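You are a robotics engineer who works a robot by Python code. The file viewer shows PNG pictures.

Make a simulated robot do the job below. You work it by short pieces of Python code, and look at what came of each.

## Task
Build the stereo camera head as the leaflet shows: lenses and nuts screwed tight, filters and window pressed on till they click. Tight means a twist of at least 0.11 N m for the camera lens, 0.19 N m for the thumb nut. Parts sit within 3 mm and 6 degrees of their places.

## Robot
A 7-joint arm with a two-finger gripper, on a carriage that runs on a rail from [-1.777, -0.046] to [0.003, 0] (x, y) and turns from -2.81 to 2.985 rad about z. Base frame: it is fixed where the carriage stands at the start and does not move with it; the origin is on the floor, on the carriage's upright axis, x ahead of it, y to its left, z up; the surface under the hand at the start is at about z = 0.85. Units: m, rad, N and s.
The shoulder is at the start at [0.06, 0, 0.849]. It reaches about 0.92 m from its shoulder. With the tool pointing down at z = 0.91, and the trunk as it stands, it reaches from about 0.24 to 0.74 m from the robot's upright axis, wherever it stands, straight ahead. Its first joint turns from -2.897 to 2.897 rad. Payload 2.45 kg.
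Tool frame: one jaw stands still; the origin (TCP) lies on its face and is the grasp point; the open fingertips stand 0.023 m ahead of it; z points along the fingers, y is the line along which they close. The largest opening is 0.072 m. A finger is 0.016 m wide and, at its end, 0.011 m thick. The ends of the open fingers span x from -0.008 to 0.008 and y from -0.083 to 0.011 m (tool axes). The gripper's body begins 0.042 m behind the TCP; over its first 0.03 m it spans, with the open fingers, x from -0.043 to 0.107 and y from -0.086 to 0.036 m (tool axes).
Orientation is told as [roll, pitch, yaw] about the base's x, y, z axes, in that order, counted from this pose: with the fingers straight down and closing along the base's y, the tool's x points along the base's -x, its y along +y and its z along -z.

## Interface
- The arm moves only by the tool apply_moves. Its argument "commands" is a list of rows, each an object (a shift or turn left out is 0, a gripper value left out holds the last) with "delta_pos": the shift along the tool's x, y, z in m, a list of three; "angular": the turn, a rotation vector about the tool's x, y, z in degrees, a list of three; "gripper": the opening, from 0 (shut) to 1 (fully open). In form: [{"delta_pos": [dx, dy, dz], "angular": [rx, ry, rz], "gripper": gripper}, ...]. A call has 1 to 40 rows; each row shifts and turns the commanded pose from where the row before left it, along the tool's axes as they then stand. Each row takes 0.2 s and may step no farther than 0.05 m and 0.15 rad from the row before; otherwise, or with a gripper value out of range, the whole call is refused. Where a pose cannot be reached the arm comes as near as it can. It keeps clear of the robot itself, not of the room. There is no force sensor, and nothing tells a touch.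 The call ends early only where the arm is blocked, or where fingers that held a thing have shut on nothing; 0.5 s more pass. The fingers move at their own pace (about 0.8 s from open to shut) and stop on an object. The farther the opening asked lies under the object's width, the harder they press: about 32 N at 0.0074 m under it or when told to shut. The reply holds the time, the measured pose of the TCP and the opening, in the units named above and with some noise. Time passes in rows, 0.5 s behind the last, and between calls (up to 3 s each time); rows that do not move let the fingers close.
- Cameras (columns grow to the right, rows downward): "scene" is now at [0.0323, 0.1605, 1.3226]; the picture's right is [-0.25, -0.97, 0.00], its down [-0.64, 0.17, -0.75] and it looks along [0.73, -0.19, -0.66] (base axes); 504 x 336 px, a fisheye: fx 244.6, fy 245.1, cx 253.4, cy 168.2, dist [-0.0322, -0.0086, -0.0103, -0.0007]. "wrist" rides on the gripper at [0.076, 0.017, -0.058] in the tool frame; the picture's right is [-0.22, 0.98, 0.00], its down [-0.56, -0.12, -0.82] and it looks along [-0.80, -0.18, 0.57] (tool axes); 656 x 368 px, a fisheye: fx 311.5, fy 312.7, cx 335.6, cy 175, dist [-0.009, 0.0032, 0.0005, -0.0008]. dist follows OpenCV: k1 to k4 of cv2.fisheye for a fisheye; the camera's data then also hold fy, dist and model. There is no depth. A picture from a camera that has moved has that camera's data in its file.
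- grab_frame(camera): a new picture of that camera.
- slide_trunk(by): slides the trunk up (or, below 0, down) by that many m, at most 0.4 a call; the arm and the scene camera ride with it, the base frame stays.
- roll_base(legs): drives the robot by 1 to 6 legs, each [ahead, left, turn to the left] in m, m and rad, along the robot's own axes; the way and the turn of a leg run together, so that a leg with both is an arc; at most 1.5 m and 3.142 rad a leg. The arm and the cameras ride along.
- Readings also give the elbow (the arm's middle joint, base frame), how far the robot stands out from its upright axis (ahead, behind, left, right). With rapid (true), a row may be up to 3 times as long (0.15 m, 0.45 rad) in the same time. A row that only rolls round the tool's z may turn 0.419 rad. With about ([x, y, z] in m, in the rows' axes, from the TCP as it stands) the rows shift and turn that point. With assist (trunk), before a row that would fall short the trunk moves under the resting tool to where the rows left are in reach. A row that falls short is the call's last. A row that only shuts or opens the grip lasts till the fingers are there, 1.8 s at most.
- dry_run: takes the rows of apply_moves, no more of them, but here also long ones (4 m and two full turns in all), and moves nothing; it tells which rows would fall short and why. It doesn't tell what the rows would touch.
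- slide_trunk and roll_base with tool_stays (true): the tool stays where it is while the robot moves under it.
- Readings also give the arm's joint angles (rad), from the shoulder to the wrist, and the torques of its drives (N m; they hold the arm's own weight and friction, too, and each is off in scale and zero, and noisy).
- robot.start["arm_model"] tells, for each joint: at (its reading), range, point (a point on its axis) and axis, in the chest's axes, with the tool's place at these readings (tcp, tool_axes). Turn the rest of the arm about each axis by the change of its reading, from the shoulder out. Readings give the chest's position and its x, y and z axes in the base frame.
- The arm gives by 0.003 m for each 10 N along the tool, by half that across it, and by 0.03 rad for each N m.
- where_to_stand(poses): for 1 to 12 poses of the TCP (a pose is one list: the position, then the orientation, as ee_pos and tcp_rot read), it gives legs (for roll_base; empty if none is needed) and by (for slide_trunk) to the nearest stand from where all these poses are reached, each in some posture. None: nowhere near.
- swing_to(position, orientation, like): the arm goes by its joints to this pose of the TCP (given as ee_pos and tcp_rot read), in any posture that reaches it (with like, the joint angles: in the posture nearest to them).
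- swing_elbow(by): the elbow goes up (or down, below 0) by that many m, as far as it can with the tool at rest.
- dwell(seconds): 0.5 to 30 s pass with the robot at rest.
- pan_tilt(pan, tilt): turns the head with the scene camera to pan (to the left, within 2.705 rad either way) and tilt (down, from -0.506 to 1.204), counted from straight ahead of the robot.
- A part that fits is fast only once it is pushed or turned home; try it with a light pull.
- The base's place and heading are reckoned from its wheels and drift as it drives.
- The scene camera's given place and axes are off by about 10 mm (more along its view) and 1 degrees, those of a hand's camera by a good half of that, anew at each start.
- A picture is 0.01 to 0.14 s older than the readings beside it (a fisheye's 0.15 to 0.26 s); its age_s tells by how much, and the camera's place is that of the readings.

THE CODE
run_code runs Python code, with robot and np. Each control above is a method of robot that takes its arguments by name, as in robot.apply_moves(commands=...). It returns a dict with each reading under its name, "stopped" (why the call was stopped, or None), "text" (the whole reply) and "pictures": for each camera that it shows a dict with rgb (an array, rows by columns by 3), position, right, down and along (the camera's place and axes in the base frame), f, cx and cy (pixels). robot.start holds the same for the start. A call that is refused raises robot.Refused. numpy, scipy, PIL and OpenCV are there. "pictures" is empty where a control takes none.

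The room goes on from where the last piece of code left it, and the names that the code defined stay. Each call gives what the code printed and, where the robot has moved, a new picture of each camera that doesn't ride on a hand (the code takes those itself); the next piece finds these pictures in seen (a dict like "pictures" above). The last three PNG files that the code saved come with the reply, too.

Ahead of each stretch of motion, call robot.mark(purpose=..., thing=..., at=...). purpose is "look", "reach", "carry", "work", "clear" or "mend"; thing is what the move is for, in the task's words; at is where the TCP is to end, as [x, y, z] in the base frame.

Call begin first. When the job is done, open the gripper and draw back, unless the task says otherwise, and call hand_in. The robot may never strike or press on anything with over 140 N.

Request:
begin()

```text
The code runs in /workdir/runs/start0.
time_s: 0.0
ee_pos: [0.465, -0.1406, 1.1997]
tcp_rot: [0.0, 0.0, 0.0]
grip_width: 0.072
joint angles: [0.271, 0.253, -0.096, 0.963, -0.955, 2.496, -1.337]
joint torques: [-0.28, -20.69, -0.15, -10.74, -0.09, -0.04, 0.11]
elbow: [0.193, -0.0441, 1.2333]
trunk travel left (down, up): [-0.332, 0.258]
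robot x, y, heading: [0.0004, -0.0032, -0.001]
stands out: [0.523, 1.99, 0.223, 0.227]
chest position: [-0.0001, 0.0005, 0.8482]
chest axes: [[1.0, 0.0, 0.0], [0.0, 1.0, 0.0], [0.0, 0.0, 1.0]]
head pan, tilt: [-0.255, 0.721]
at 0 s; pictures: scene
```

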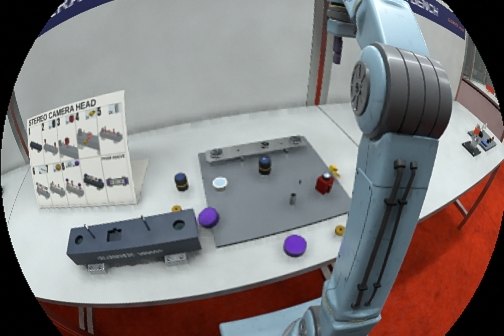

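```python
from PIL import Image
import cv2, json
print(robot.start.keys())
print(robot.start['arm_model'])
print(robot.start['text'])
s=robot.grab_frame(camera='scene'); w=robot.grab_frame(camera='wrist')
print(s.keys()); print({k:v for k,v in s['pictures']['scene'].items() if k!='rgb'})
print({k:v for k,v in w['pictures']['wrist'].items() if k!='rgb'})
def save(im,name,sc=1,crop=None):
    if crop: im=im[crop[1]:crop[3],crop[0]:crop[2]]
    im=cv2.resize(np.ascontiguousarray(im),None,fx=sc,fy=sc,interpolation=cv2.INTER_CUBIC)
    Image.fromarray(im.astype(np.uint8)).save(name)
save(s['pictures']['scene']['rgb'],'s.png',3)
save(s['pictures']['scene']['rgb'],'l.png',8,(15,80,155,215))
save(w['pictures']['wrist']['rgb'],'w.png',2)
```

```text
dict_keys(['stopped', 'text', 'time_s', 'ee_pos', 'tcp_rot', 'grip_width', 'joint angles', 'joint torques', 'elbow', 'trunk travel left (down, up)', 'robot x, y, heading', 'stands out', 'chest position', 'chest axes', 'head pan, tilt', 'pictures', 'arm_model'])
{'at': [0.27088, 0.2529, -0.09652, 0.96272, -0.95539, 2.49582, -1.33657], 'range': [[-2.86234, 2.86234], [-1.46608, 2.05949], [-2.56563, 2.56563], [0.03491, 2.56563], [-2.86234, 2.86234], [-2.86234, 2.86234], [-3.00197, 3.00197]], 'point': [[0.06, 0.0, -0.1684], [0.06, 0.0, 0.0], [0.0894, -0.0081, 0.1179], [0.1924, -0.0406, 0.3834], [0.2714, -0.0688, 0.4555], [0.4651, -0.1407, 0.5323], [0.4651, -0.1407, 0.4623]], 'axis': [[0.0, 0.0, -1.0], [0.2676, 0.9635, 0.0], [0.2412, -0.067, 0.9682], [0.3562, 0.9341, -0.0241], [0.8787, -0.3261, 0.3487], [0.8423, 0.2011, -0.5001], [0.0, 0.0001, -1.0]], 'slides': [False, False, False, False, False, False, False], 'tcp': [0.4651, -0.1407, 0.3507], 'tool_axes': [[-1.0, 0.0, 0.0], [0.0, 1.0, 0.0001], [0.0, 0.0001, -1.0]]}
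time_s: 0.0
ee_pos: [0.465, -0.1406, 1.1997]
tcp_rot: [0.0, 0.0, 0.0]
grip_width: 0.072
joint angles: [0.271, 0.253, -0.096, 0.963, -0.955, 2.496, -1.337]
joint torques: [-0.28, -20.69, -0.15, -10.74, -0.09, -0.04, 0.11]
elbow: [0.193, -0.0441, 1.2333]
trunk travel left (down, up): [-0.332, 0.258]
robot x, y, heading: [0.0004, -0.0032, -0.001]
stands out: [0.523, 1.99, 0.223, 0.227]
chest position: [-0.0001, 0.0005, 0.8482]
chest axes: [[1.0, 0.0, 0.0], [0.0, 1.0, 0.0], [0.0, 0.0, 1.0]]
head pan, tilt: [-0.255, 0.721]
dict_keys(['stopped', 'text', 'taken', 'pictures'])
{'position': array([0.0323, 0.1605, 1.3226]), 'right': array([-0.2516, -0.9678,  0.    ]), 'down': array([-0.6386,  0.166 , -0.7514]), 'along': array([ 0.7273, -0.189 , -0.6598]), 'f': 244.6, 'cx': 253.4, 'cy': 168.2, 'fy': 245.1, 'dist': array([-0.0322, -0.0086, -0.0103, -0.0007]), 'model': 'fisheye', 'age_s': 0.241}
{'position': array([ 0.3885, -0.1223,  1.2575]), 'right': array([0.2157, 0.9764, 0.002 ]), 'down': array([ 0.561 , -0.1256,  0.8183]), 'along': array([ 0.7993, -0.1754, -0.5748]), 'f': 311.5, 'cx': 335.6, 'cy': 175.0, 'fy': 312.7, 'dist': array([-0.009 ,  0.0032,  0.0005, -0.0008]), 'model': 'fisheye', 'age_s': 0.172}
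at 0 s; pictures: s.png, l.png, w.png
```

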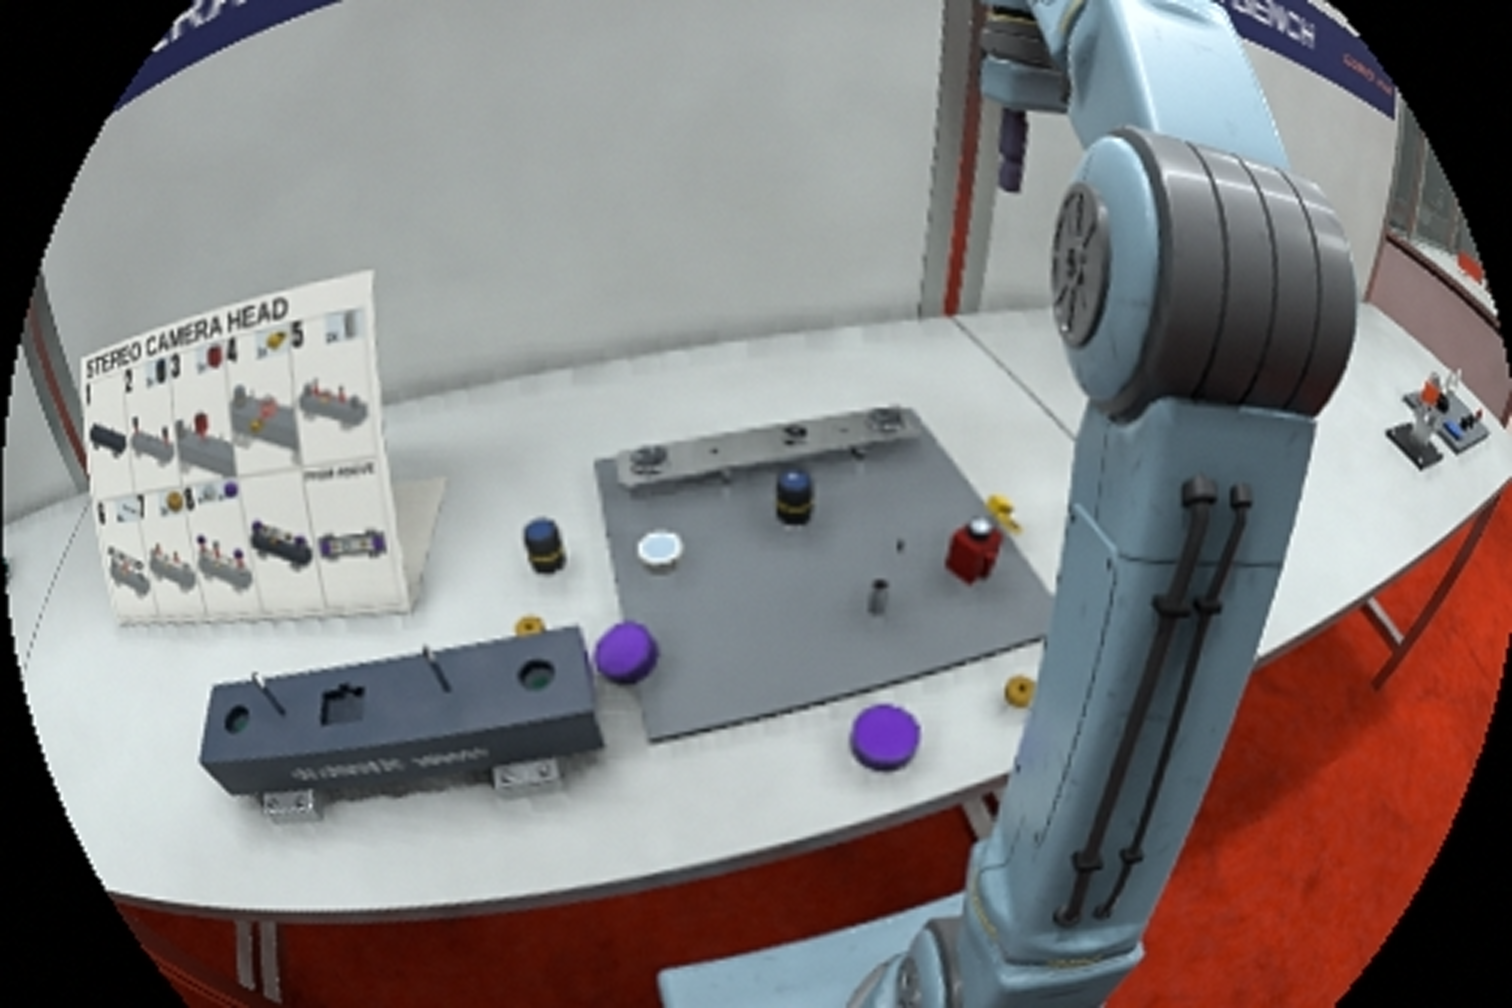

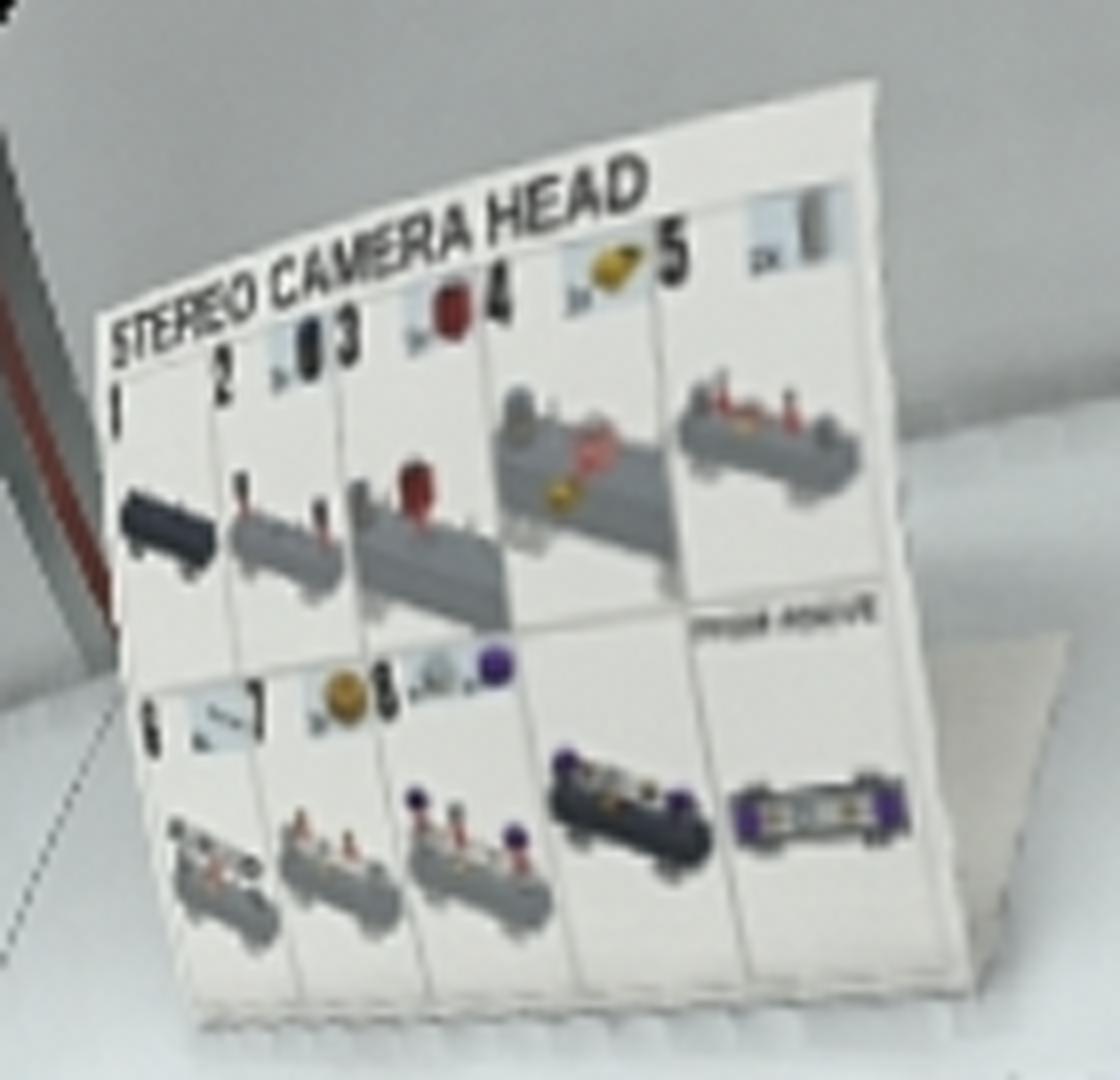

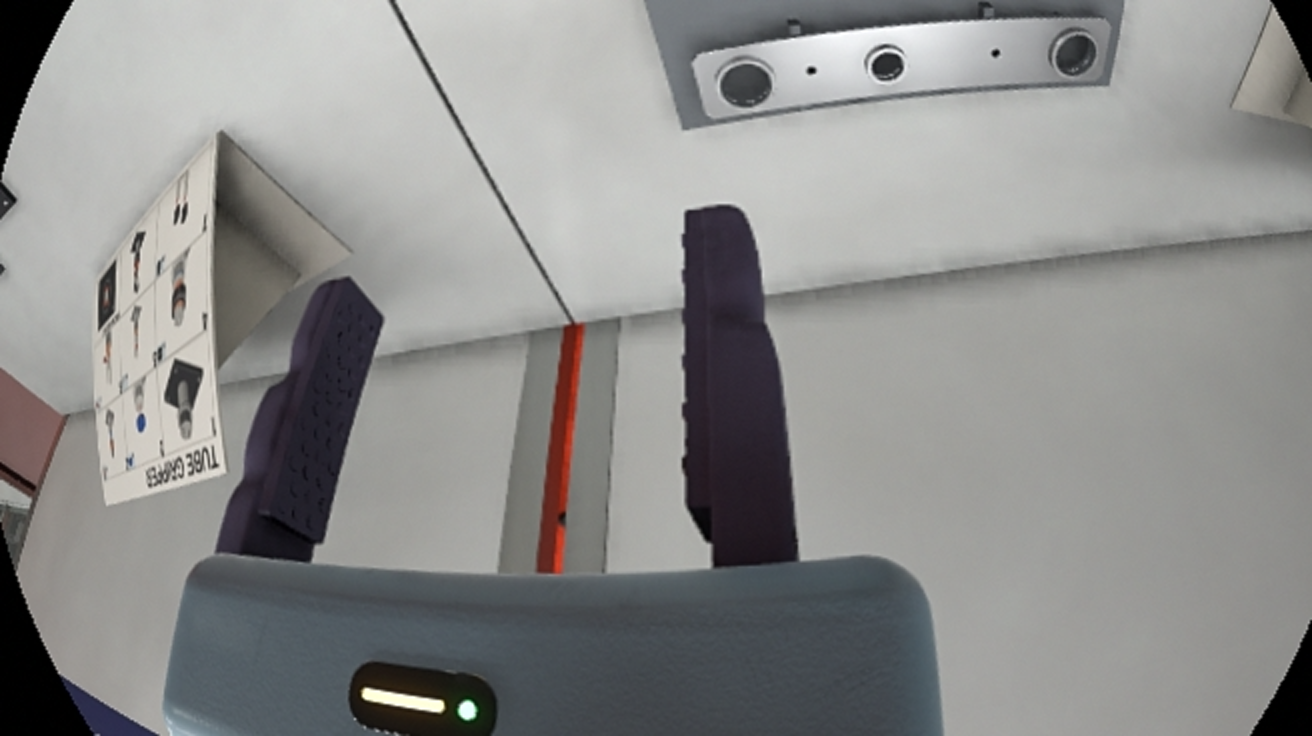

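```python
from scipy.spatial.transform import Rotation as Rot
import pickle, os
np.set_printoptions(precision=4,suppress=True,linewidth=150)
def KD(p): return np.array([[p['f'],0,p['cx']],[0,p['fy'],p['cy']],[0,0,1.]]),np.array(p['dist'],float)
def camR(p):
    M=np.array([p['right'],p['down'],p['along']]).T
    u,_,vt=np.linalg.svd(M); return u@vt
def ray_c(p,uv):
    uv=np.atleast_2d(np.array(uv,float))
    x=(uv[:,0]-p['cx'])/p['f']; y=(uv[:,1]-p['cy'])/p['fy']
    td=np.hypot(x,y); t=td.copy(); k=p['dist']
    for i in range(20):
        t2=t*t; t=td/(1+k[0]*t2+k[1]*t2**2+k[2]*t2**3+k[3]*t2**4)
    s=np.sin(t)/np.maximum(td,1e-12)
    return np.stack([x*s,y*s,np.cos(t)],1)
def ray(p,uv): return ray_c(p,uv)@camR(p).T
def onz(p,uv,z):
    d=ray(p,uv); o=np.array(p['position']); return np.squeeze(o+d*((z-o[2])/d[:,2])[:,None])
def proj_c(p,c):
    r=np.hypot(c[:,0],c[:,1]); t=np.arctan2(r,c[:,2]); k=p['dist']; t2=t*t
    td=t*(1+k[0]*t2+k[1]*t2**2+k[2]*t2**3+k[3]*t2**4); s=td/np.maximum(r,1e-12)
    return np.stack([p['cx']+p['f']*c[:,0]*s,p['cy']+p['fy']*c[:,1]*s],1)
def proj(p,X):
    X=np.atleast_2d(np.array(X,float)); return proj_c(p,(X-np.array(p['position']))@camR(p))
def grab(cam,n=1):
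    ps=[robot.grab_frame(camera=cam)['pictures'][cam] for i in range(n)]
    p=dict(ps[-1]); p['rgb']=np.mean([q['rgb'].astype(np.float32) for q in ps],0)
    for k in ['position','right','down','along']: p[k]=np.mean([q[k] for q in ps],0)
    return p
def save(im,name,sc=1,crop=None,gamma=1,flip=False):
    if crop: im=im[crop[1]:crop[3],crop[0]:crop[2]]
    im=cv2.resize(np.ascontiguousarray(im).astype(np.float32),None,fx=sc,fy=sc,interpolation=cv2.INTER_CUBIC)
    im=255*(np.clip(im,0,255)/255)**gamma
    if flip: im=im[::-1,::-1]
    Image.fromarray(im.astype(np.uint8)).save(name)
S0=grab('scene',8)
save(S0['rgb'],'a.png',6,(160,120,370,270),gamma=0.8)
save(S0['rgb'],'b.png',7,(55,190,230,285),gamma=0.7)
for n,uv,z in [('lensA',(545,560),.85),('lensB',(795,512),.853),('window',(660,548),.865),('filtA',(626,648),.865),('filtB',(885,733),.865),('nutA',(530,625),.86),('nutB',(1020,688),.86),('spacer',(877,608),.853),('red',(970,570),.853),('yellow',(1003,515),.855),('plateL',(648,460),.87),('plateR',(886,420),.87),('holeR',(537,674),.91),('holeL',(237,718),.91),('pocket',(342,705),.91),('leafL',(118,625),.85),('leafR',(410,612),.85),('footL',(290,815),.85),('footR',(525,790),.85),('edge',(600,890),.85)]:
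    print(n,onz(S0,(np.array(uv)+.5)/3-.5,z))
print(robot.grab_frame(camera='scene')['text'])
```

```text
lensA [0.5298 0.2388 0.85  ]
lensB [ 0.5327 -0.0031  0.853 ]
window [0.504  0.1314 0.865 ]
filtA [0.3986 0.1758 0.865 ]
filtB [0.2733 0.0053 0.865 ]
nutA [0.4443 0.2539 0.86  ]
nutB [ 0.2806 -0.1147  0.86  ]
spacer [ 0.3979 -0.0361  0.853 ]
red [ 0.4165 -0.1355  0.853 ]
yellow [ 0.4738 -0.2019  0.855 ]
plateL [0.628  0.1246 0.87  ]
plateR [ 0.6342 -0.1375  0.87  ]
holeR [0.3528 0.2408 0.91  ]
holeL [0.3472 0.5019 0.91  ]
pocket [0.3494 0.3979 0.91  ]
leafL [0.5383 0.7922 0.85  ]
leafR [0.4918 0.372  0.85  ]
footL [0.2906 0.4758 0.85  ]
footR [0.2942 0.2696 0.85  ]
edge [0.2071 0.2255 0.85  ]
taken
at 0 s; pictures: a.png, b.png
```

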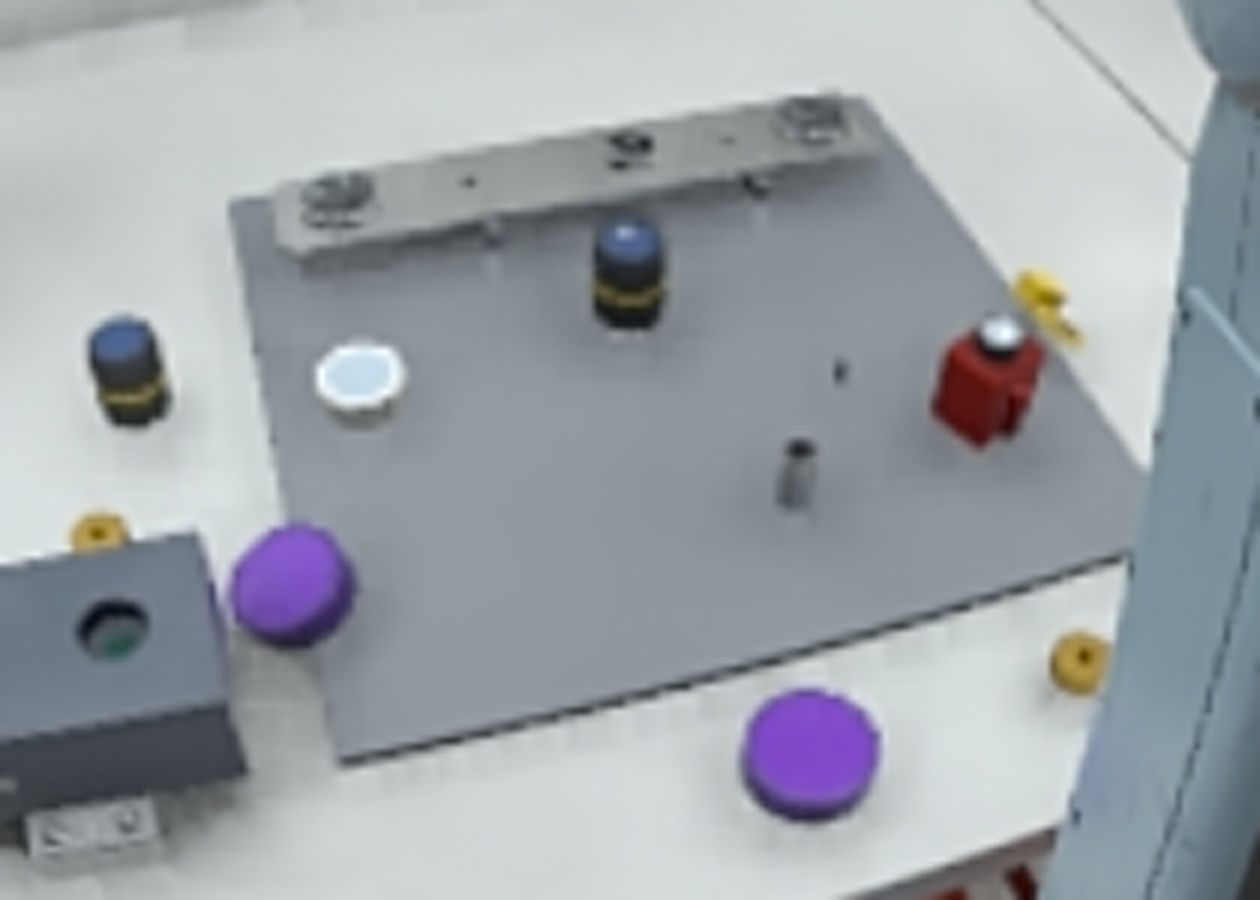

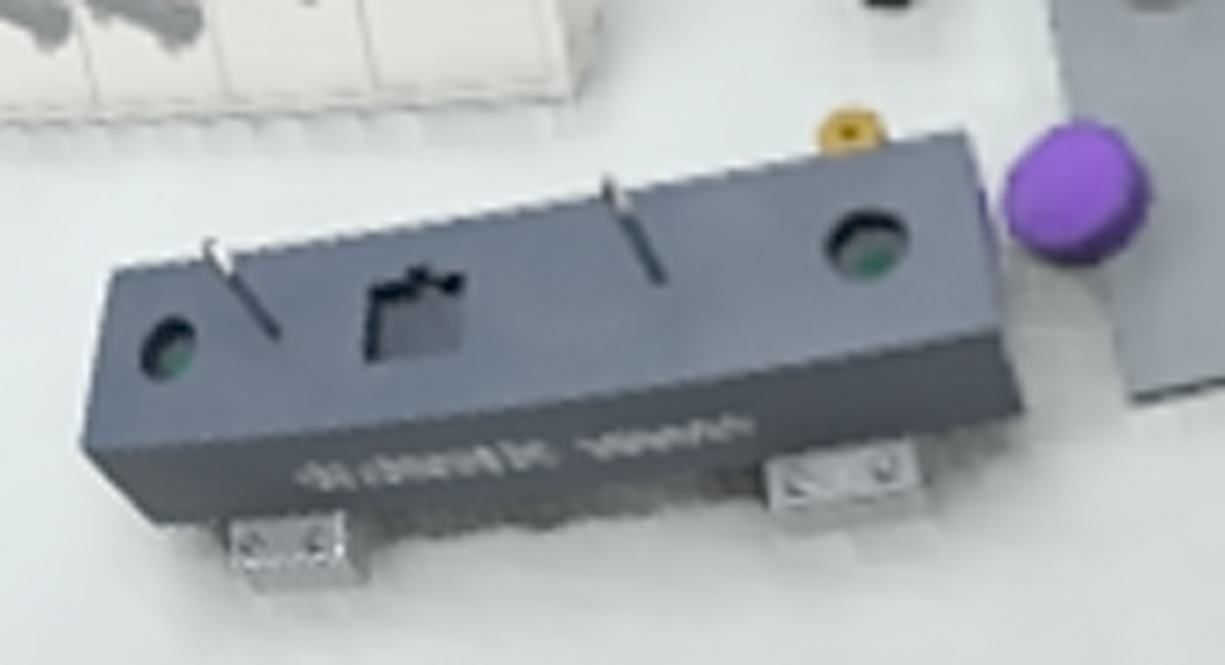

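```python
W0=grab('wrist',8)
for i in range(4):
    p=robot.grab_frame(camera='wrist')['pictures']['wrist']; print(p['position'],p['right'],p['along'])
robot.mark(purpose='look',thing='leaflet and housing',at=[0.465,-0.1406,1.1997])
r=robot.pan_tilt(pan=0.42,tilt=0.75); print(r['text'])
S1=grab('scene',10)
print({k:v for k,v in S1.items() if k!='rgb'})
save(S1['rgb'],'s.png',3)
```

```text
[ 0.3885 -0.1223  1.2575] [0.2157 0.9764 0.002 ] [ 0.7993 -0.1754 -0.5748]
[ 0.3885 -0.1223  1.2575] [0.2157 0.9764 0.002 ] [ 0.7993 -0.1754 -0.5748]
[ 0.3885 -0.1223  1.2575] [0.2157 0.9764 0.002 ] [ 0.7993 -0.1754 -0.5748]
[ 0.3885 -0.1223  1.2575] [0.2157 0.9764 0.002 ] [ 0.7993 -0.1754 -0.5748]
time_s: 1.4
ee_pos: [0.4651, -0.1406, 1.1997]
tcp_rot: [0.0, 0.0, 0.0]
grip_width: 0.072
joint angles: [0.271, 0.253, -0.096, 0.963, -0.955, 2.496, -1.337]
joint torques: [-0.01, -20.41, -0.42, -10.7, -0.15, -0.04, 0.09]
elbow: [0.193, -0.0441, 1.2333]
trunk travel left (down, up): [-0.332, 0.258]
robot x, y, heading: [0.0004, -0.0032, -0.001]
stands out: [0.523, 1.99, 0.252, 0.227]
chest position: [-0.0001, 0.0005, 0.8482]
chest axes: [[1.0, 0.0, 0.0], [0.0, 1.0, 0.0], [0.0, 0.0, 1.0]]
head pan, tilt: [0.421, 0.749]
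{'position': array([0.0258, 0.2229, 1.3199]), 'right': array([ 0.4078, -0.9131,  0.    ]), 'down': array([-0.6216, -0.2776, -0.7325]), 'along': array([ 0.6689,  0.2987, -0.6807]), 'f': 244.6, 'cx': 253.4, 'cy': 168.2, 'fy': 245.1, 'dist': array([-0.0322, -0.0086, -0.0103, -0.0007]), 'model': 'fisheye', 'age_s': 0.229}
at 1 s; pictures: scene, s.png
```

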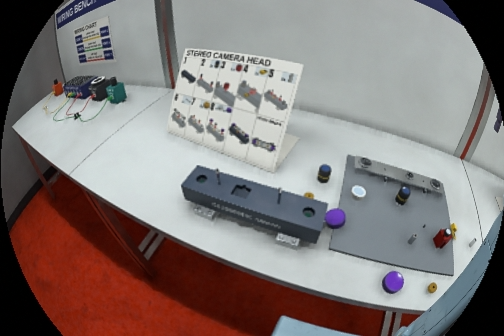

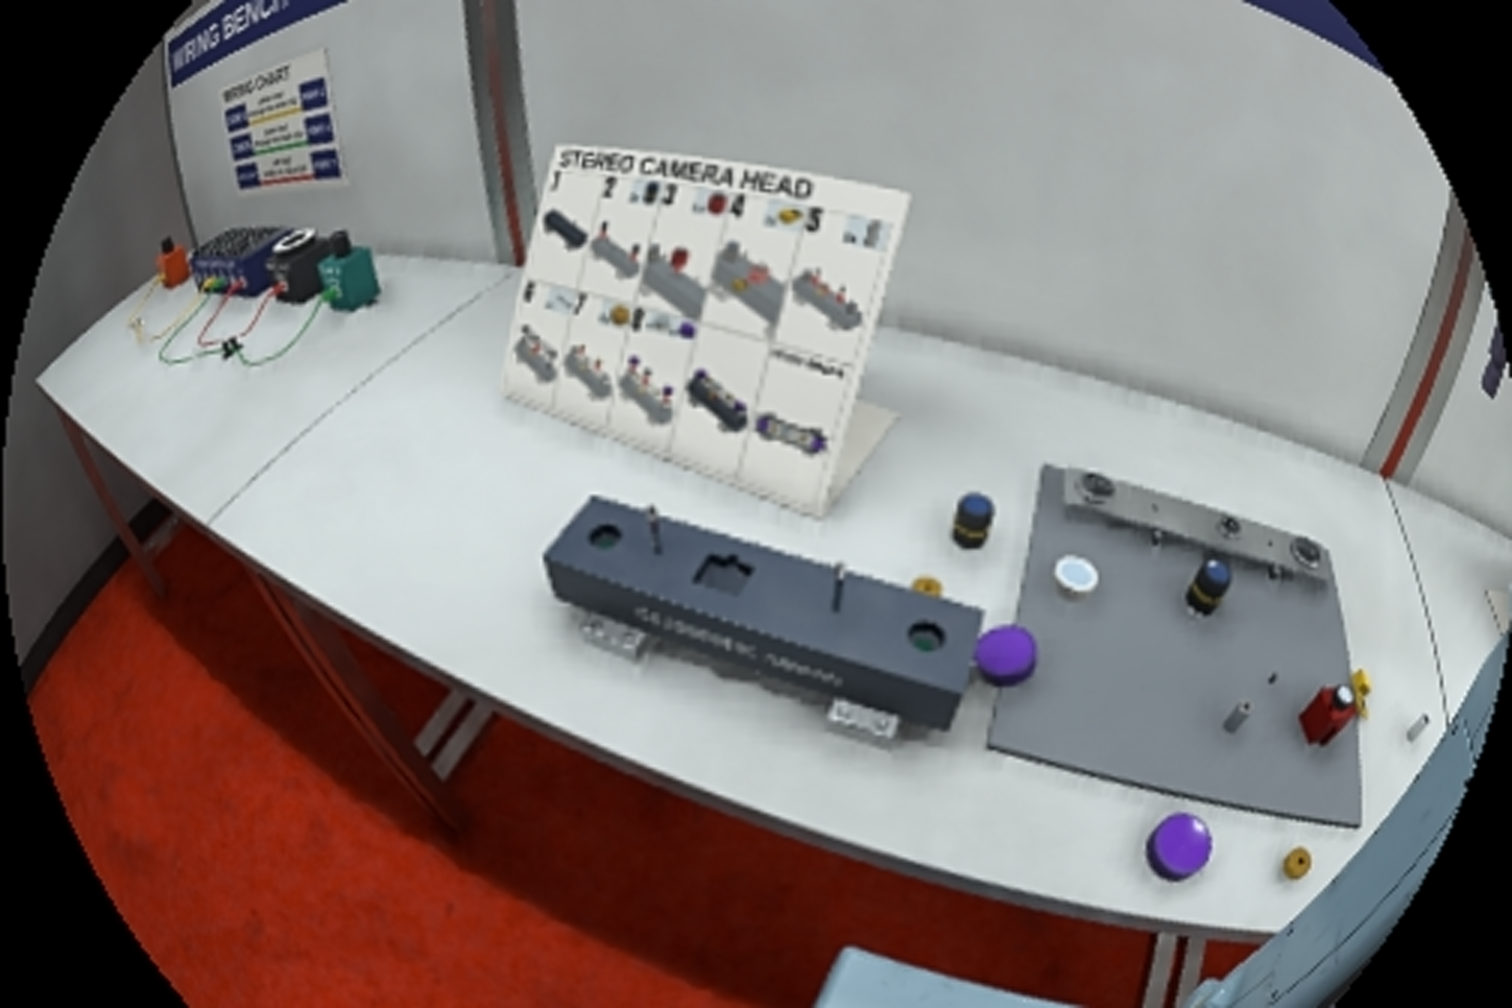

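```python
from scipy.spatial.transform import Slerp
from scipy.optimize import least_squares
R0=np.diag([-1.,1,-1])
def Rrpy(rpy): return Rot.from_euler('xyz',rpy).as_matrix()@R0
def rpyR(R): return Rot.from_matrix(R@R0.T).as_euler('xyz')
def RT(yaw=0,pitch=0,roll=0): return Rrpy(np.radians([roll,pitch,yaw]))
class St: pass
st=St(); st.p=np.array([0.4651,-0.1406,1.1997]); st.R=RT(); st.g=1.0; st.r=r; st.log=[]
def rows_from(poses,p0=None,Rs=None):
    p=st.p.copy() if p0 is None else p0; R=st.R.copy() if Rs is None else Rs; rows=[]
    for (q,Q,g) in poses:
        d={'delta_pos':[float(x) for x in R.T@(q-p)],'angular':[float(x) for x in np.degrees(Rot.from_matrix(R.T@Q).as_rotvec())]}
        if g is not None: d['gripper']=float(np.clip(g,0,1))
        rows.append(d); p,R=q,Q
    return rows
def path(wps,step=0.04,astep=0.135,blend=0.03,ease=True):
    # wps: list of (pos,R or None,g or None); flowing path with rounded corners
    P=[st.p.copy()];Rs=[st.R.copy()];G=[st.g]
    for w in wps:
        P.append(np.array(w[0],float)); Rs.append(Rs[-1] if len(w)<2 or w[1] is None else w[1]); G.append(G[-1] if len(w)<3 or w[2] is None else w[2])
    P=np.array(P); n=len(P)-1
    L=[max(np.linalg.norm(P[i+1]-P[i])/step,Rot.from_matrix(Rs[i].T@Rs[i+1]).magnitude()/astep,1e-3) for i in range(n)]
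    T=np.r_[0,np.cumsum(L)]; sl=Slerp(T,Rot.from_matrix(np.array(Rs)))
    def lin(t): return np.array([np.interp(t,T,P[:,k]) for k in range(3)])
    def pos(t):
        for i in range(1,n):
            a=L[i-1]*min(.45,blend/max(np.linalg.norm(P[i]-P[i-1]),1e-6)); b=L[i]*min(.45,blend/max(np.linalg.norm(P[i+1]-P[i]),1e-6))
            if blend>0 and T[i]-a<t<T[i]+b:
                u=(t-T[i]+a)/a*.5 if t<T[i] else .5+(t-T[i])/b*.5
                return (1-u)**2*lin(T[i]-a)+2*u*(1-u)*P[i]+u*u*lin(T[i]+b)
        return lin(t)
    tot=T[-1]
    if ease and tot>1.0:
        k=max(0,int(np.ceil(tot-1.45))); w=np.r_[.55,np.ones(k),.6,.3]
    else: w=np.ones(int(np.ceil(tot-1e-9)))
    ts=np.minimum(np.cumsum(w)/w.sum()*tot,tot)
    out=[];gl=st.g
    for t in ts:
        g=float(np.interp(t,T,G)); ch=abs(g-gl)>0.06 or (t==ts[-1] and abs(g-gl)>1e-6)
        if ch and abs(G[-1]-g)<0.06: g=G[-1]
        if abs(gl-G[-1])<1e-9 and abs(g-gl)<0.06: ch=False
        out.append((pos(t),sl(t).as_matrix(),g if ch else None))
        if ch: gl=g
    return out
def report(r):
    pm=np.array(r['ee_pos']); Rm=Rrpy(r['tcp_rot'])
    print('t',r['time_s'],'pos',pm,'rpy',np.degrees(r['tcp_rot']).round(2),'w',r['grip_width'],'| err mm',((pm-st.p)*1e3).round(1),'deg',np.degrees(Rot.from_matrix(Rm@st.R.T).as_rotvec()).round(2),'stop',r['stopped'])
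    print('   q',r['joint angles'],'tau',r['joint torques'])
def run(poses,quiet=False,**kw):
    for i in range(0,len(poses),40):
        ch=poses[i:i+40]
        r=robot.apply_moves(commands=rows_from(ch),**kw)
        st.p,st.R=ch[-1][0].copy(),ch[-1][1].copy(); st.r=r
        for c in ch:
            if c[2] is not None: st.g=c[2]
        st.log.append(({k:v for k,v in r.items() if k!='pictures'},st.p.copy(),st.R.copy()))
        if not quiet or r['stopped']: report(r)
        if r['stopped']:
            print(r['text']); st.p=np.array(r['ee_pos']); st.R=Rrpy(r['tcp_rot']); break
    return r
def go(wps,**kw): return run(path(wps,**kw))
def dry(wps,**kw):
    ps=path(wps,**kw); print(len(ps),robot.dry_run(commands=rows_from(ps[:40]))['text'])
V={}
def look(name,n=6,show=True,sc=2,gamma=0.85):
    p=grab('wrist',n); p['ee']=np.array(st.r['ee_pos']); p['rot']=np.array(st.r['tcp_rot']); p['w']=st.r['grip_width']; V[name]=p
    if show: save(p['rgb'],name+'.png',sc,gamma=gamma)
    return p
W0['ee']=np.array(robot.start['ee_pos']);W0['rot']=np.zeros(3);W0['w']=.072;V['w0']=W0
def tri(obs):
    A=np.zeros((3,3));b=np.zeros(3)
    for p,uv in obs:
        d=ray(p,uv)[0]; M=np.eye(3)-np.outer(d,d); A+=M; b+=M@p['position']
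    return np.linalg.solve(A,b)
u3=lambda x,y:(np.array([x,y])+.5)/3-.5
for n,uv in [('leafL',(503,398)),('leafR',(825,517)),('spacer2',(1411,738)),('leafback',(903,413))]: print(n,onz(S1,u3(*uv),.85))
for uv in [(555,145),(912,195)]:
    for z in (1.05,1.08,1.1): print(uv,onz(S1,u3(*uv),z))
dry([((0.34,-0.10,1.10),RT(0,15)),((0.34,0.25,1.10),RT(0,15)),((0.38,0.55,1.06),RT(0,0))])
```

```text
leafL [0.5337 0.7871 0.85  ]
leafR [0.4975 0.3687 0.85  ]
spacer2 [ 0.4422 -0.2904  0.85  ]
leafback [0.6899 0.3466 0.85  ]
(555, 145) [0.9059 0.9643 1.05  ]
(555, 145) [0.8081 0.8819 1.08  ]
(555, 145) [0.7428 0.827  1.1   ]
(912, 195) [0.8487 0.3974 1.05  ]
(912, 195) [0.7572 0.378  1.08  ]
(912, 195) [0.6962 0.3651 1.1   ]
23 would fall short: row 22, 23 (row 22: the arm is stretched; short by 0.009 m and 0.0 rad; the last pose is in reach with the trunk moved by 0.15 m; with assist the robot looks for a place from which the rows are in reach)
at 1 s; pictures: scene
```

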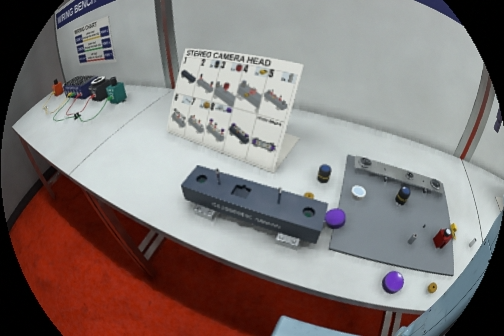

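```python
AM=robot.start['arm_model']
def fk(q,chest=None,all=False):
    ch=np.array(st.r['chest position']) if chest is None else np.array(chest)
    R=np.eye(3);t=np.zeros(3);pts=[];axs=[]
    for i in range(7):
        a=np.array(AM['axis'][i]);a=a/np.linalg.norm(a);p=np.array(AM['point'][i])
        pts.append(R@p+t+ch);axs.append(R@a)
        Ri=Rot.from_rotvec(a*(q[i]-AM['at'][i])).as_matrix()
        t=t+R@(p-Ri@p);R=R@Ri
    P=R@np.array(AM['tcp'])+t+ch; T=R@np.array(AM['tool_axes']).T
    return (P,T,np.array(pts),np.array(axs)) if all else (P,T)
dry([((0.36,0.04,1.13),RT(0,12)),((0.32,0.33,1.07),RT(10,12)),((0.42,0.53,1.04),RT(10,-20))])
robot.mark(purpose='look',thing='leaflet',at=[0.42,0.53,1.04])
go([((0.36,0.04,1.13),RT(0,12))]); look('v1')
go([((0.32,0.33,1.07),RT(10,12))]); look('v2')
```

```text
21 every row is in reach
t 3.5 pos [0.3599 0.0386 1.1303] rpy [ 0.11 12.03 -0.11] w 0.072 | err mm [-0.1 -1.4  0.3] deg [ 0.11  0.03 -0.14] stop None
   q [-0.01, -0.051, 0.099, 1.581, -0.808, 2.295, -0.723] tau [0.21, -11.03, -0.49, -11.96, -0.16, 0.23, 0.1]
t 5.9 pos [0.3195 0.3309 1.0715] rpy [-0.29 12.26  9.74] w 0.072 | err mm [-0.5  0.9  1.5] deg [-0.32  0.21 -0.2 ] stop None
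   q [-0.471, 0.237, 0.49, 1.438, -0.637, 2.023, 0.113] tau [-0.18, -18.56, 1.81, -10.95, 0.14, 0.22, 0.15]
at 6 s; pictures: scene, v1.png, v2.png
```

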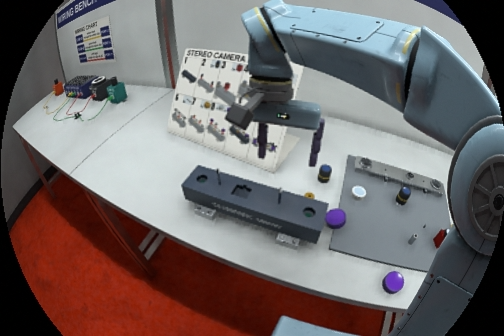

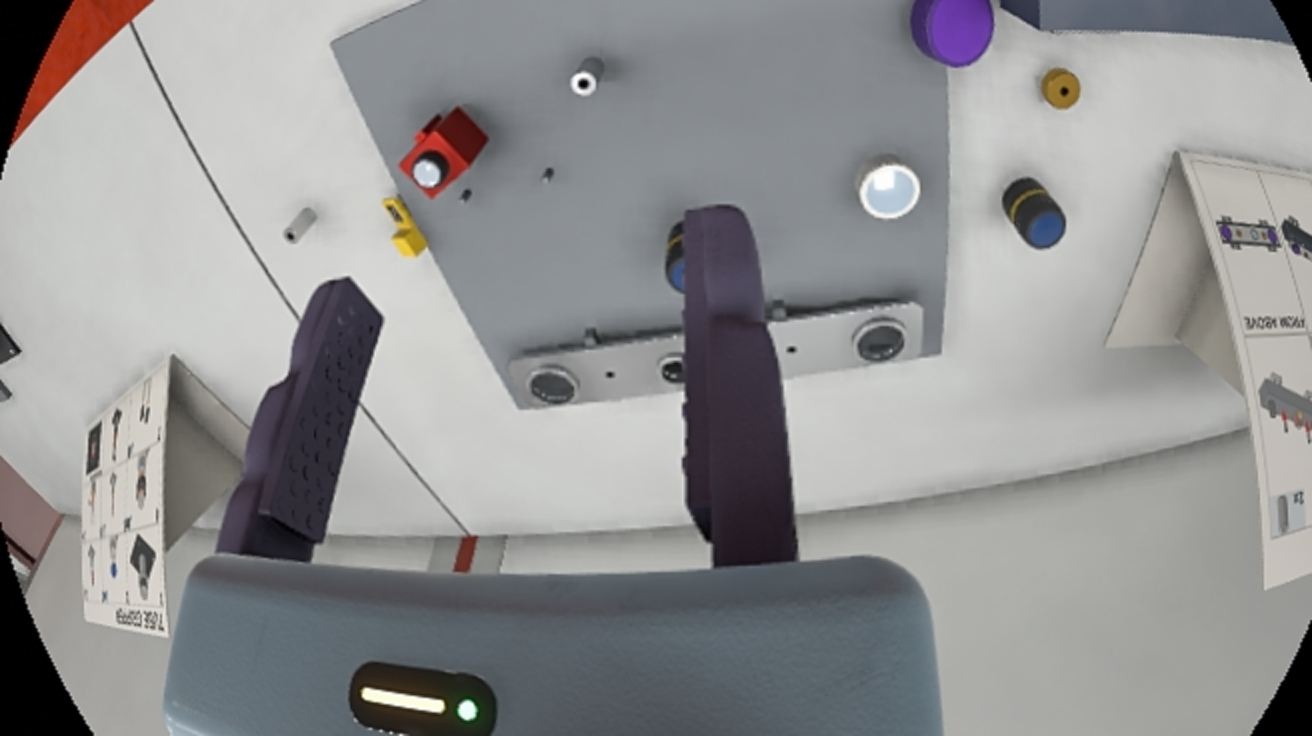

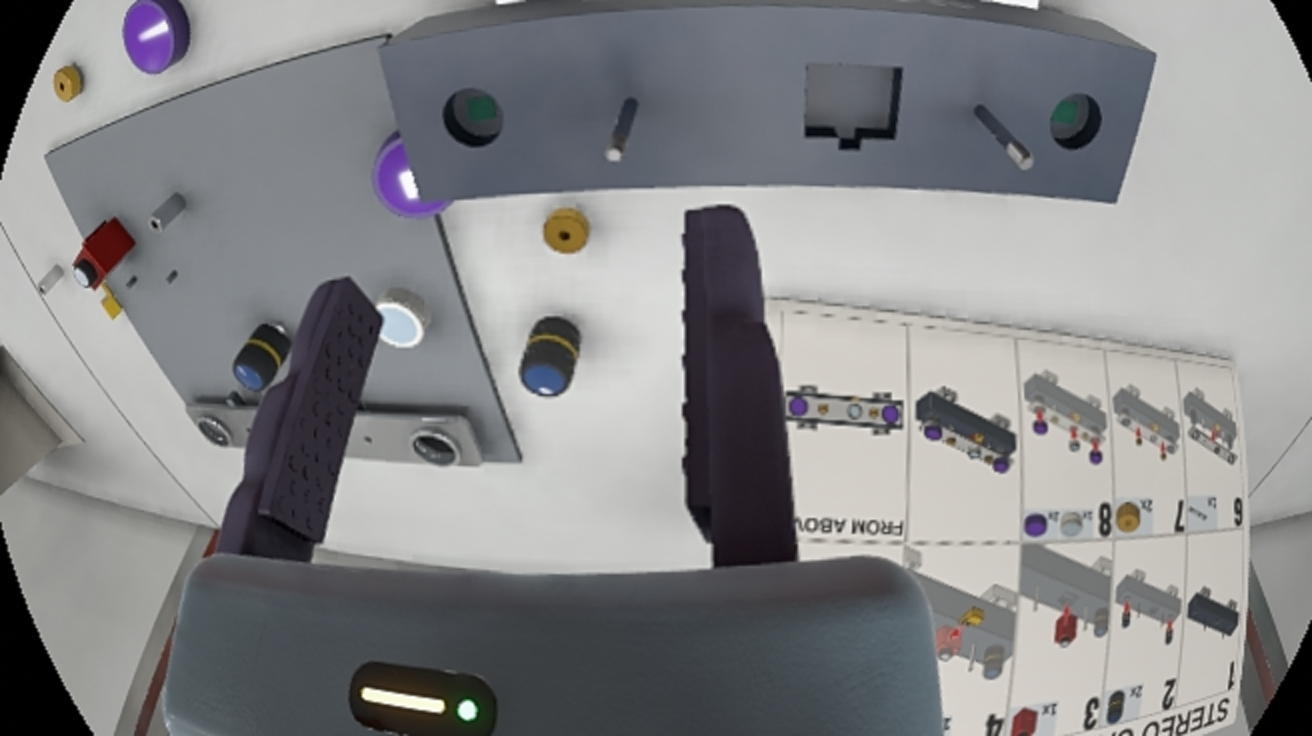

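```python
u2=lambda x,y:(np.array([x,y])+.5)/2-.5
X=tri([(V['v2'],u2(1020,541)),(S1,u3(697,321))]); print(X)
assert X[0]>0.55
robot.mark(purpose='look',thing='leaflet',at=[0.485,0.44,1.02])
go([((0.485,0.44,1.02),RT(-6,-14))]); p=look('v3',10,show=False)
def rect(p,look_at,fov,size=1000,up=(0,0,1),gamma=1,name='r.png',h=None,ret=False):
    h=h or size
    a=np.array(look_at,float)-p['position'];a/=np.linalg.norm(a);r=np.cross(a,up);r/=np.linalg.norm(r);d=np.cross(a,r)
    f=size/2/np.tan(np.radians(fov/2));xx,yy=np.meshgrid(np.arange(size)-size/2,np.arange(h)-h/2)
    D=a*f+xx[...,None]*r+yy[...,None]*d
    uv=proj(p,p['position']+D.reshape(-1,3)).reshape(h,size,2).astype(np.float32)
    im=cv2.remap(p['rgb'].astype(np.float32),uv[...,0],uv[...,1],cv2.INTER_CUBIC)
    if ret: return im
    save(im,name,gamma=gamma)
save(p['rgb'],'v3.png',2.5,flip=True)
```

```text
[0.6659 0.5865 0.9235]
t 7.7 pos [0.484  0.4391 1.0205] rpy [  0.   -13.75  -6.13] w 0.072 | err mm [-1.  -0.9  0.5] deg [ 0.03  0.25 -0.13] stop None
   q [-0.703, 0.616, 0.325, 0.984, -0.937, 1.749, 0.552] tau [0.02, -31.67, 2.22, -11.4, -0.14, -0.13, 0.1]
at 8 s; pictures: scene, v3.png
```

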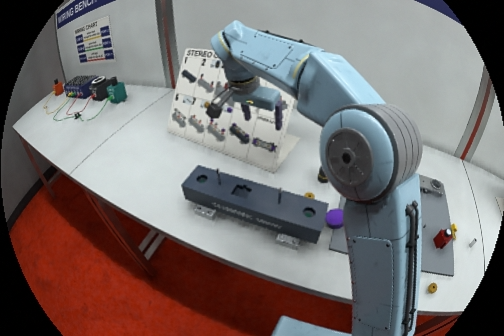

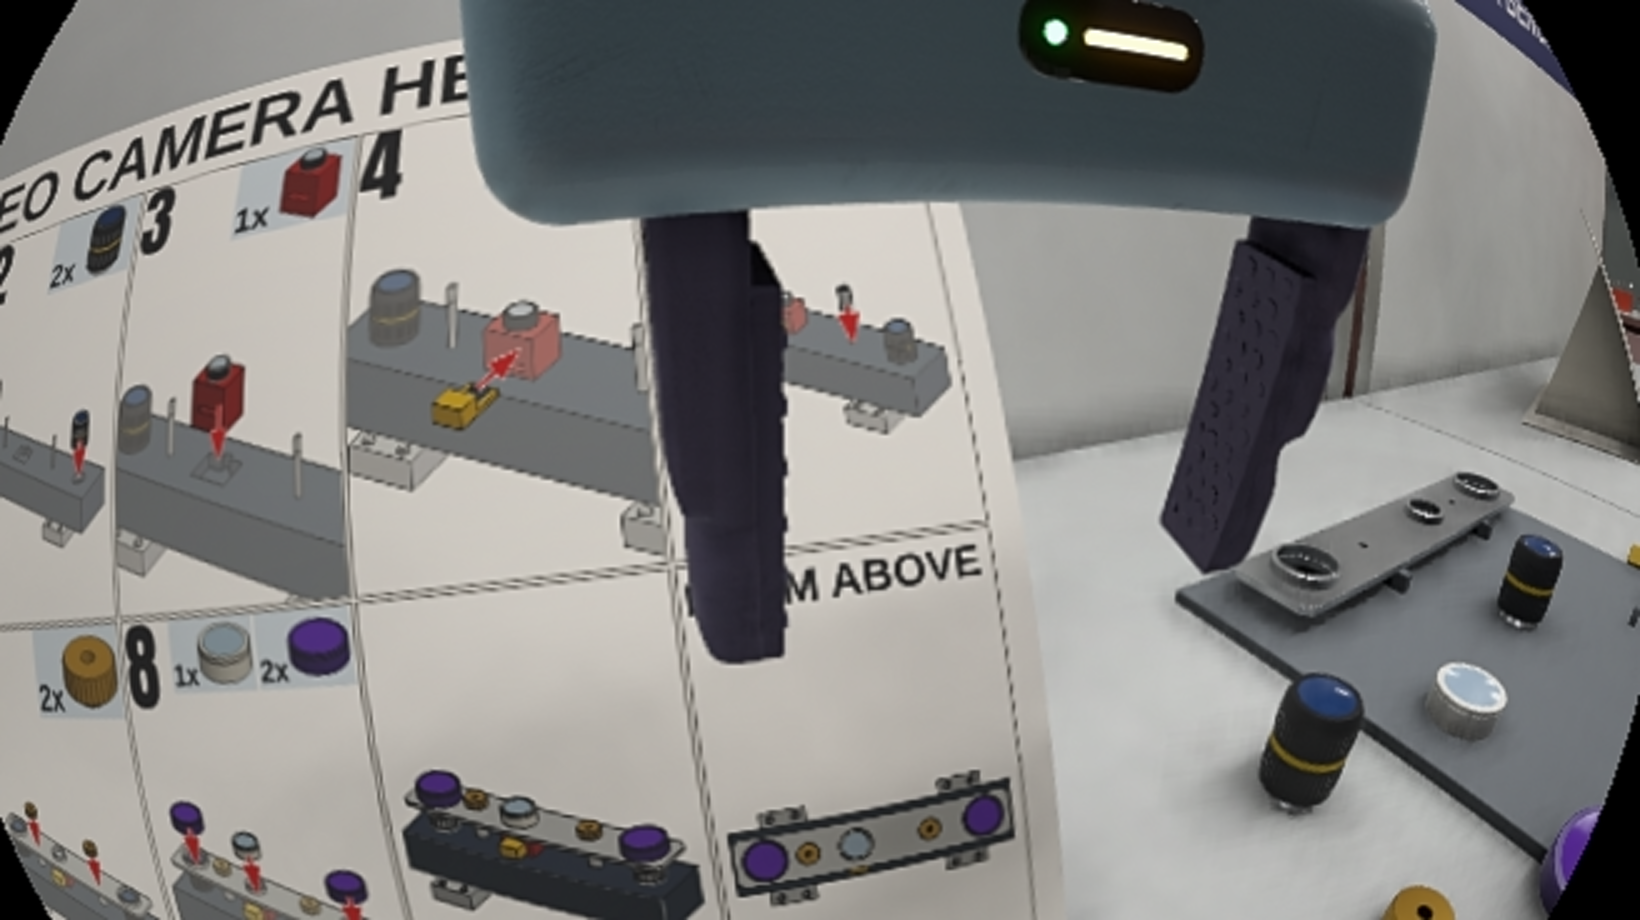

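```python
p=look('v3',20,show=False)
def fl(x,y,s=2.5): return np.array([655.5-(x+.5)/s,367.5-(y+.5)/s])
def at(p,uv): return p['position']+ray(p,uv)[0]
rect(p,at(p,fl(370,370)),48,1400,h=1000,name='a.png')
rect(p,at(p,fl(700,830)),52,1500,h=600,name='b.png')
rect(p,at(p,fl(1400,650)),42,1300,h=1100,name='c.png',gamma=0.7)
```

```text
at 8 s; pictures: a.png, b.png, c.png
```

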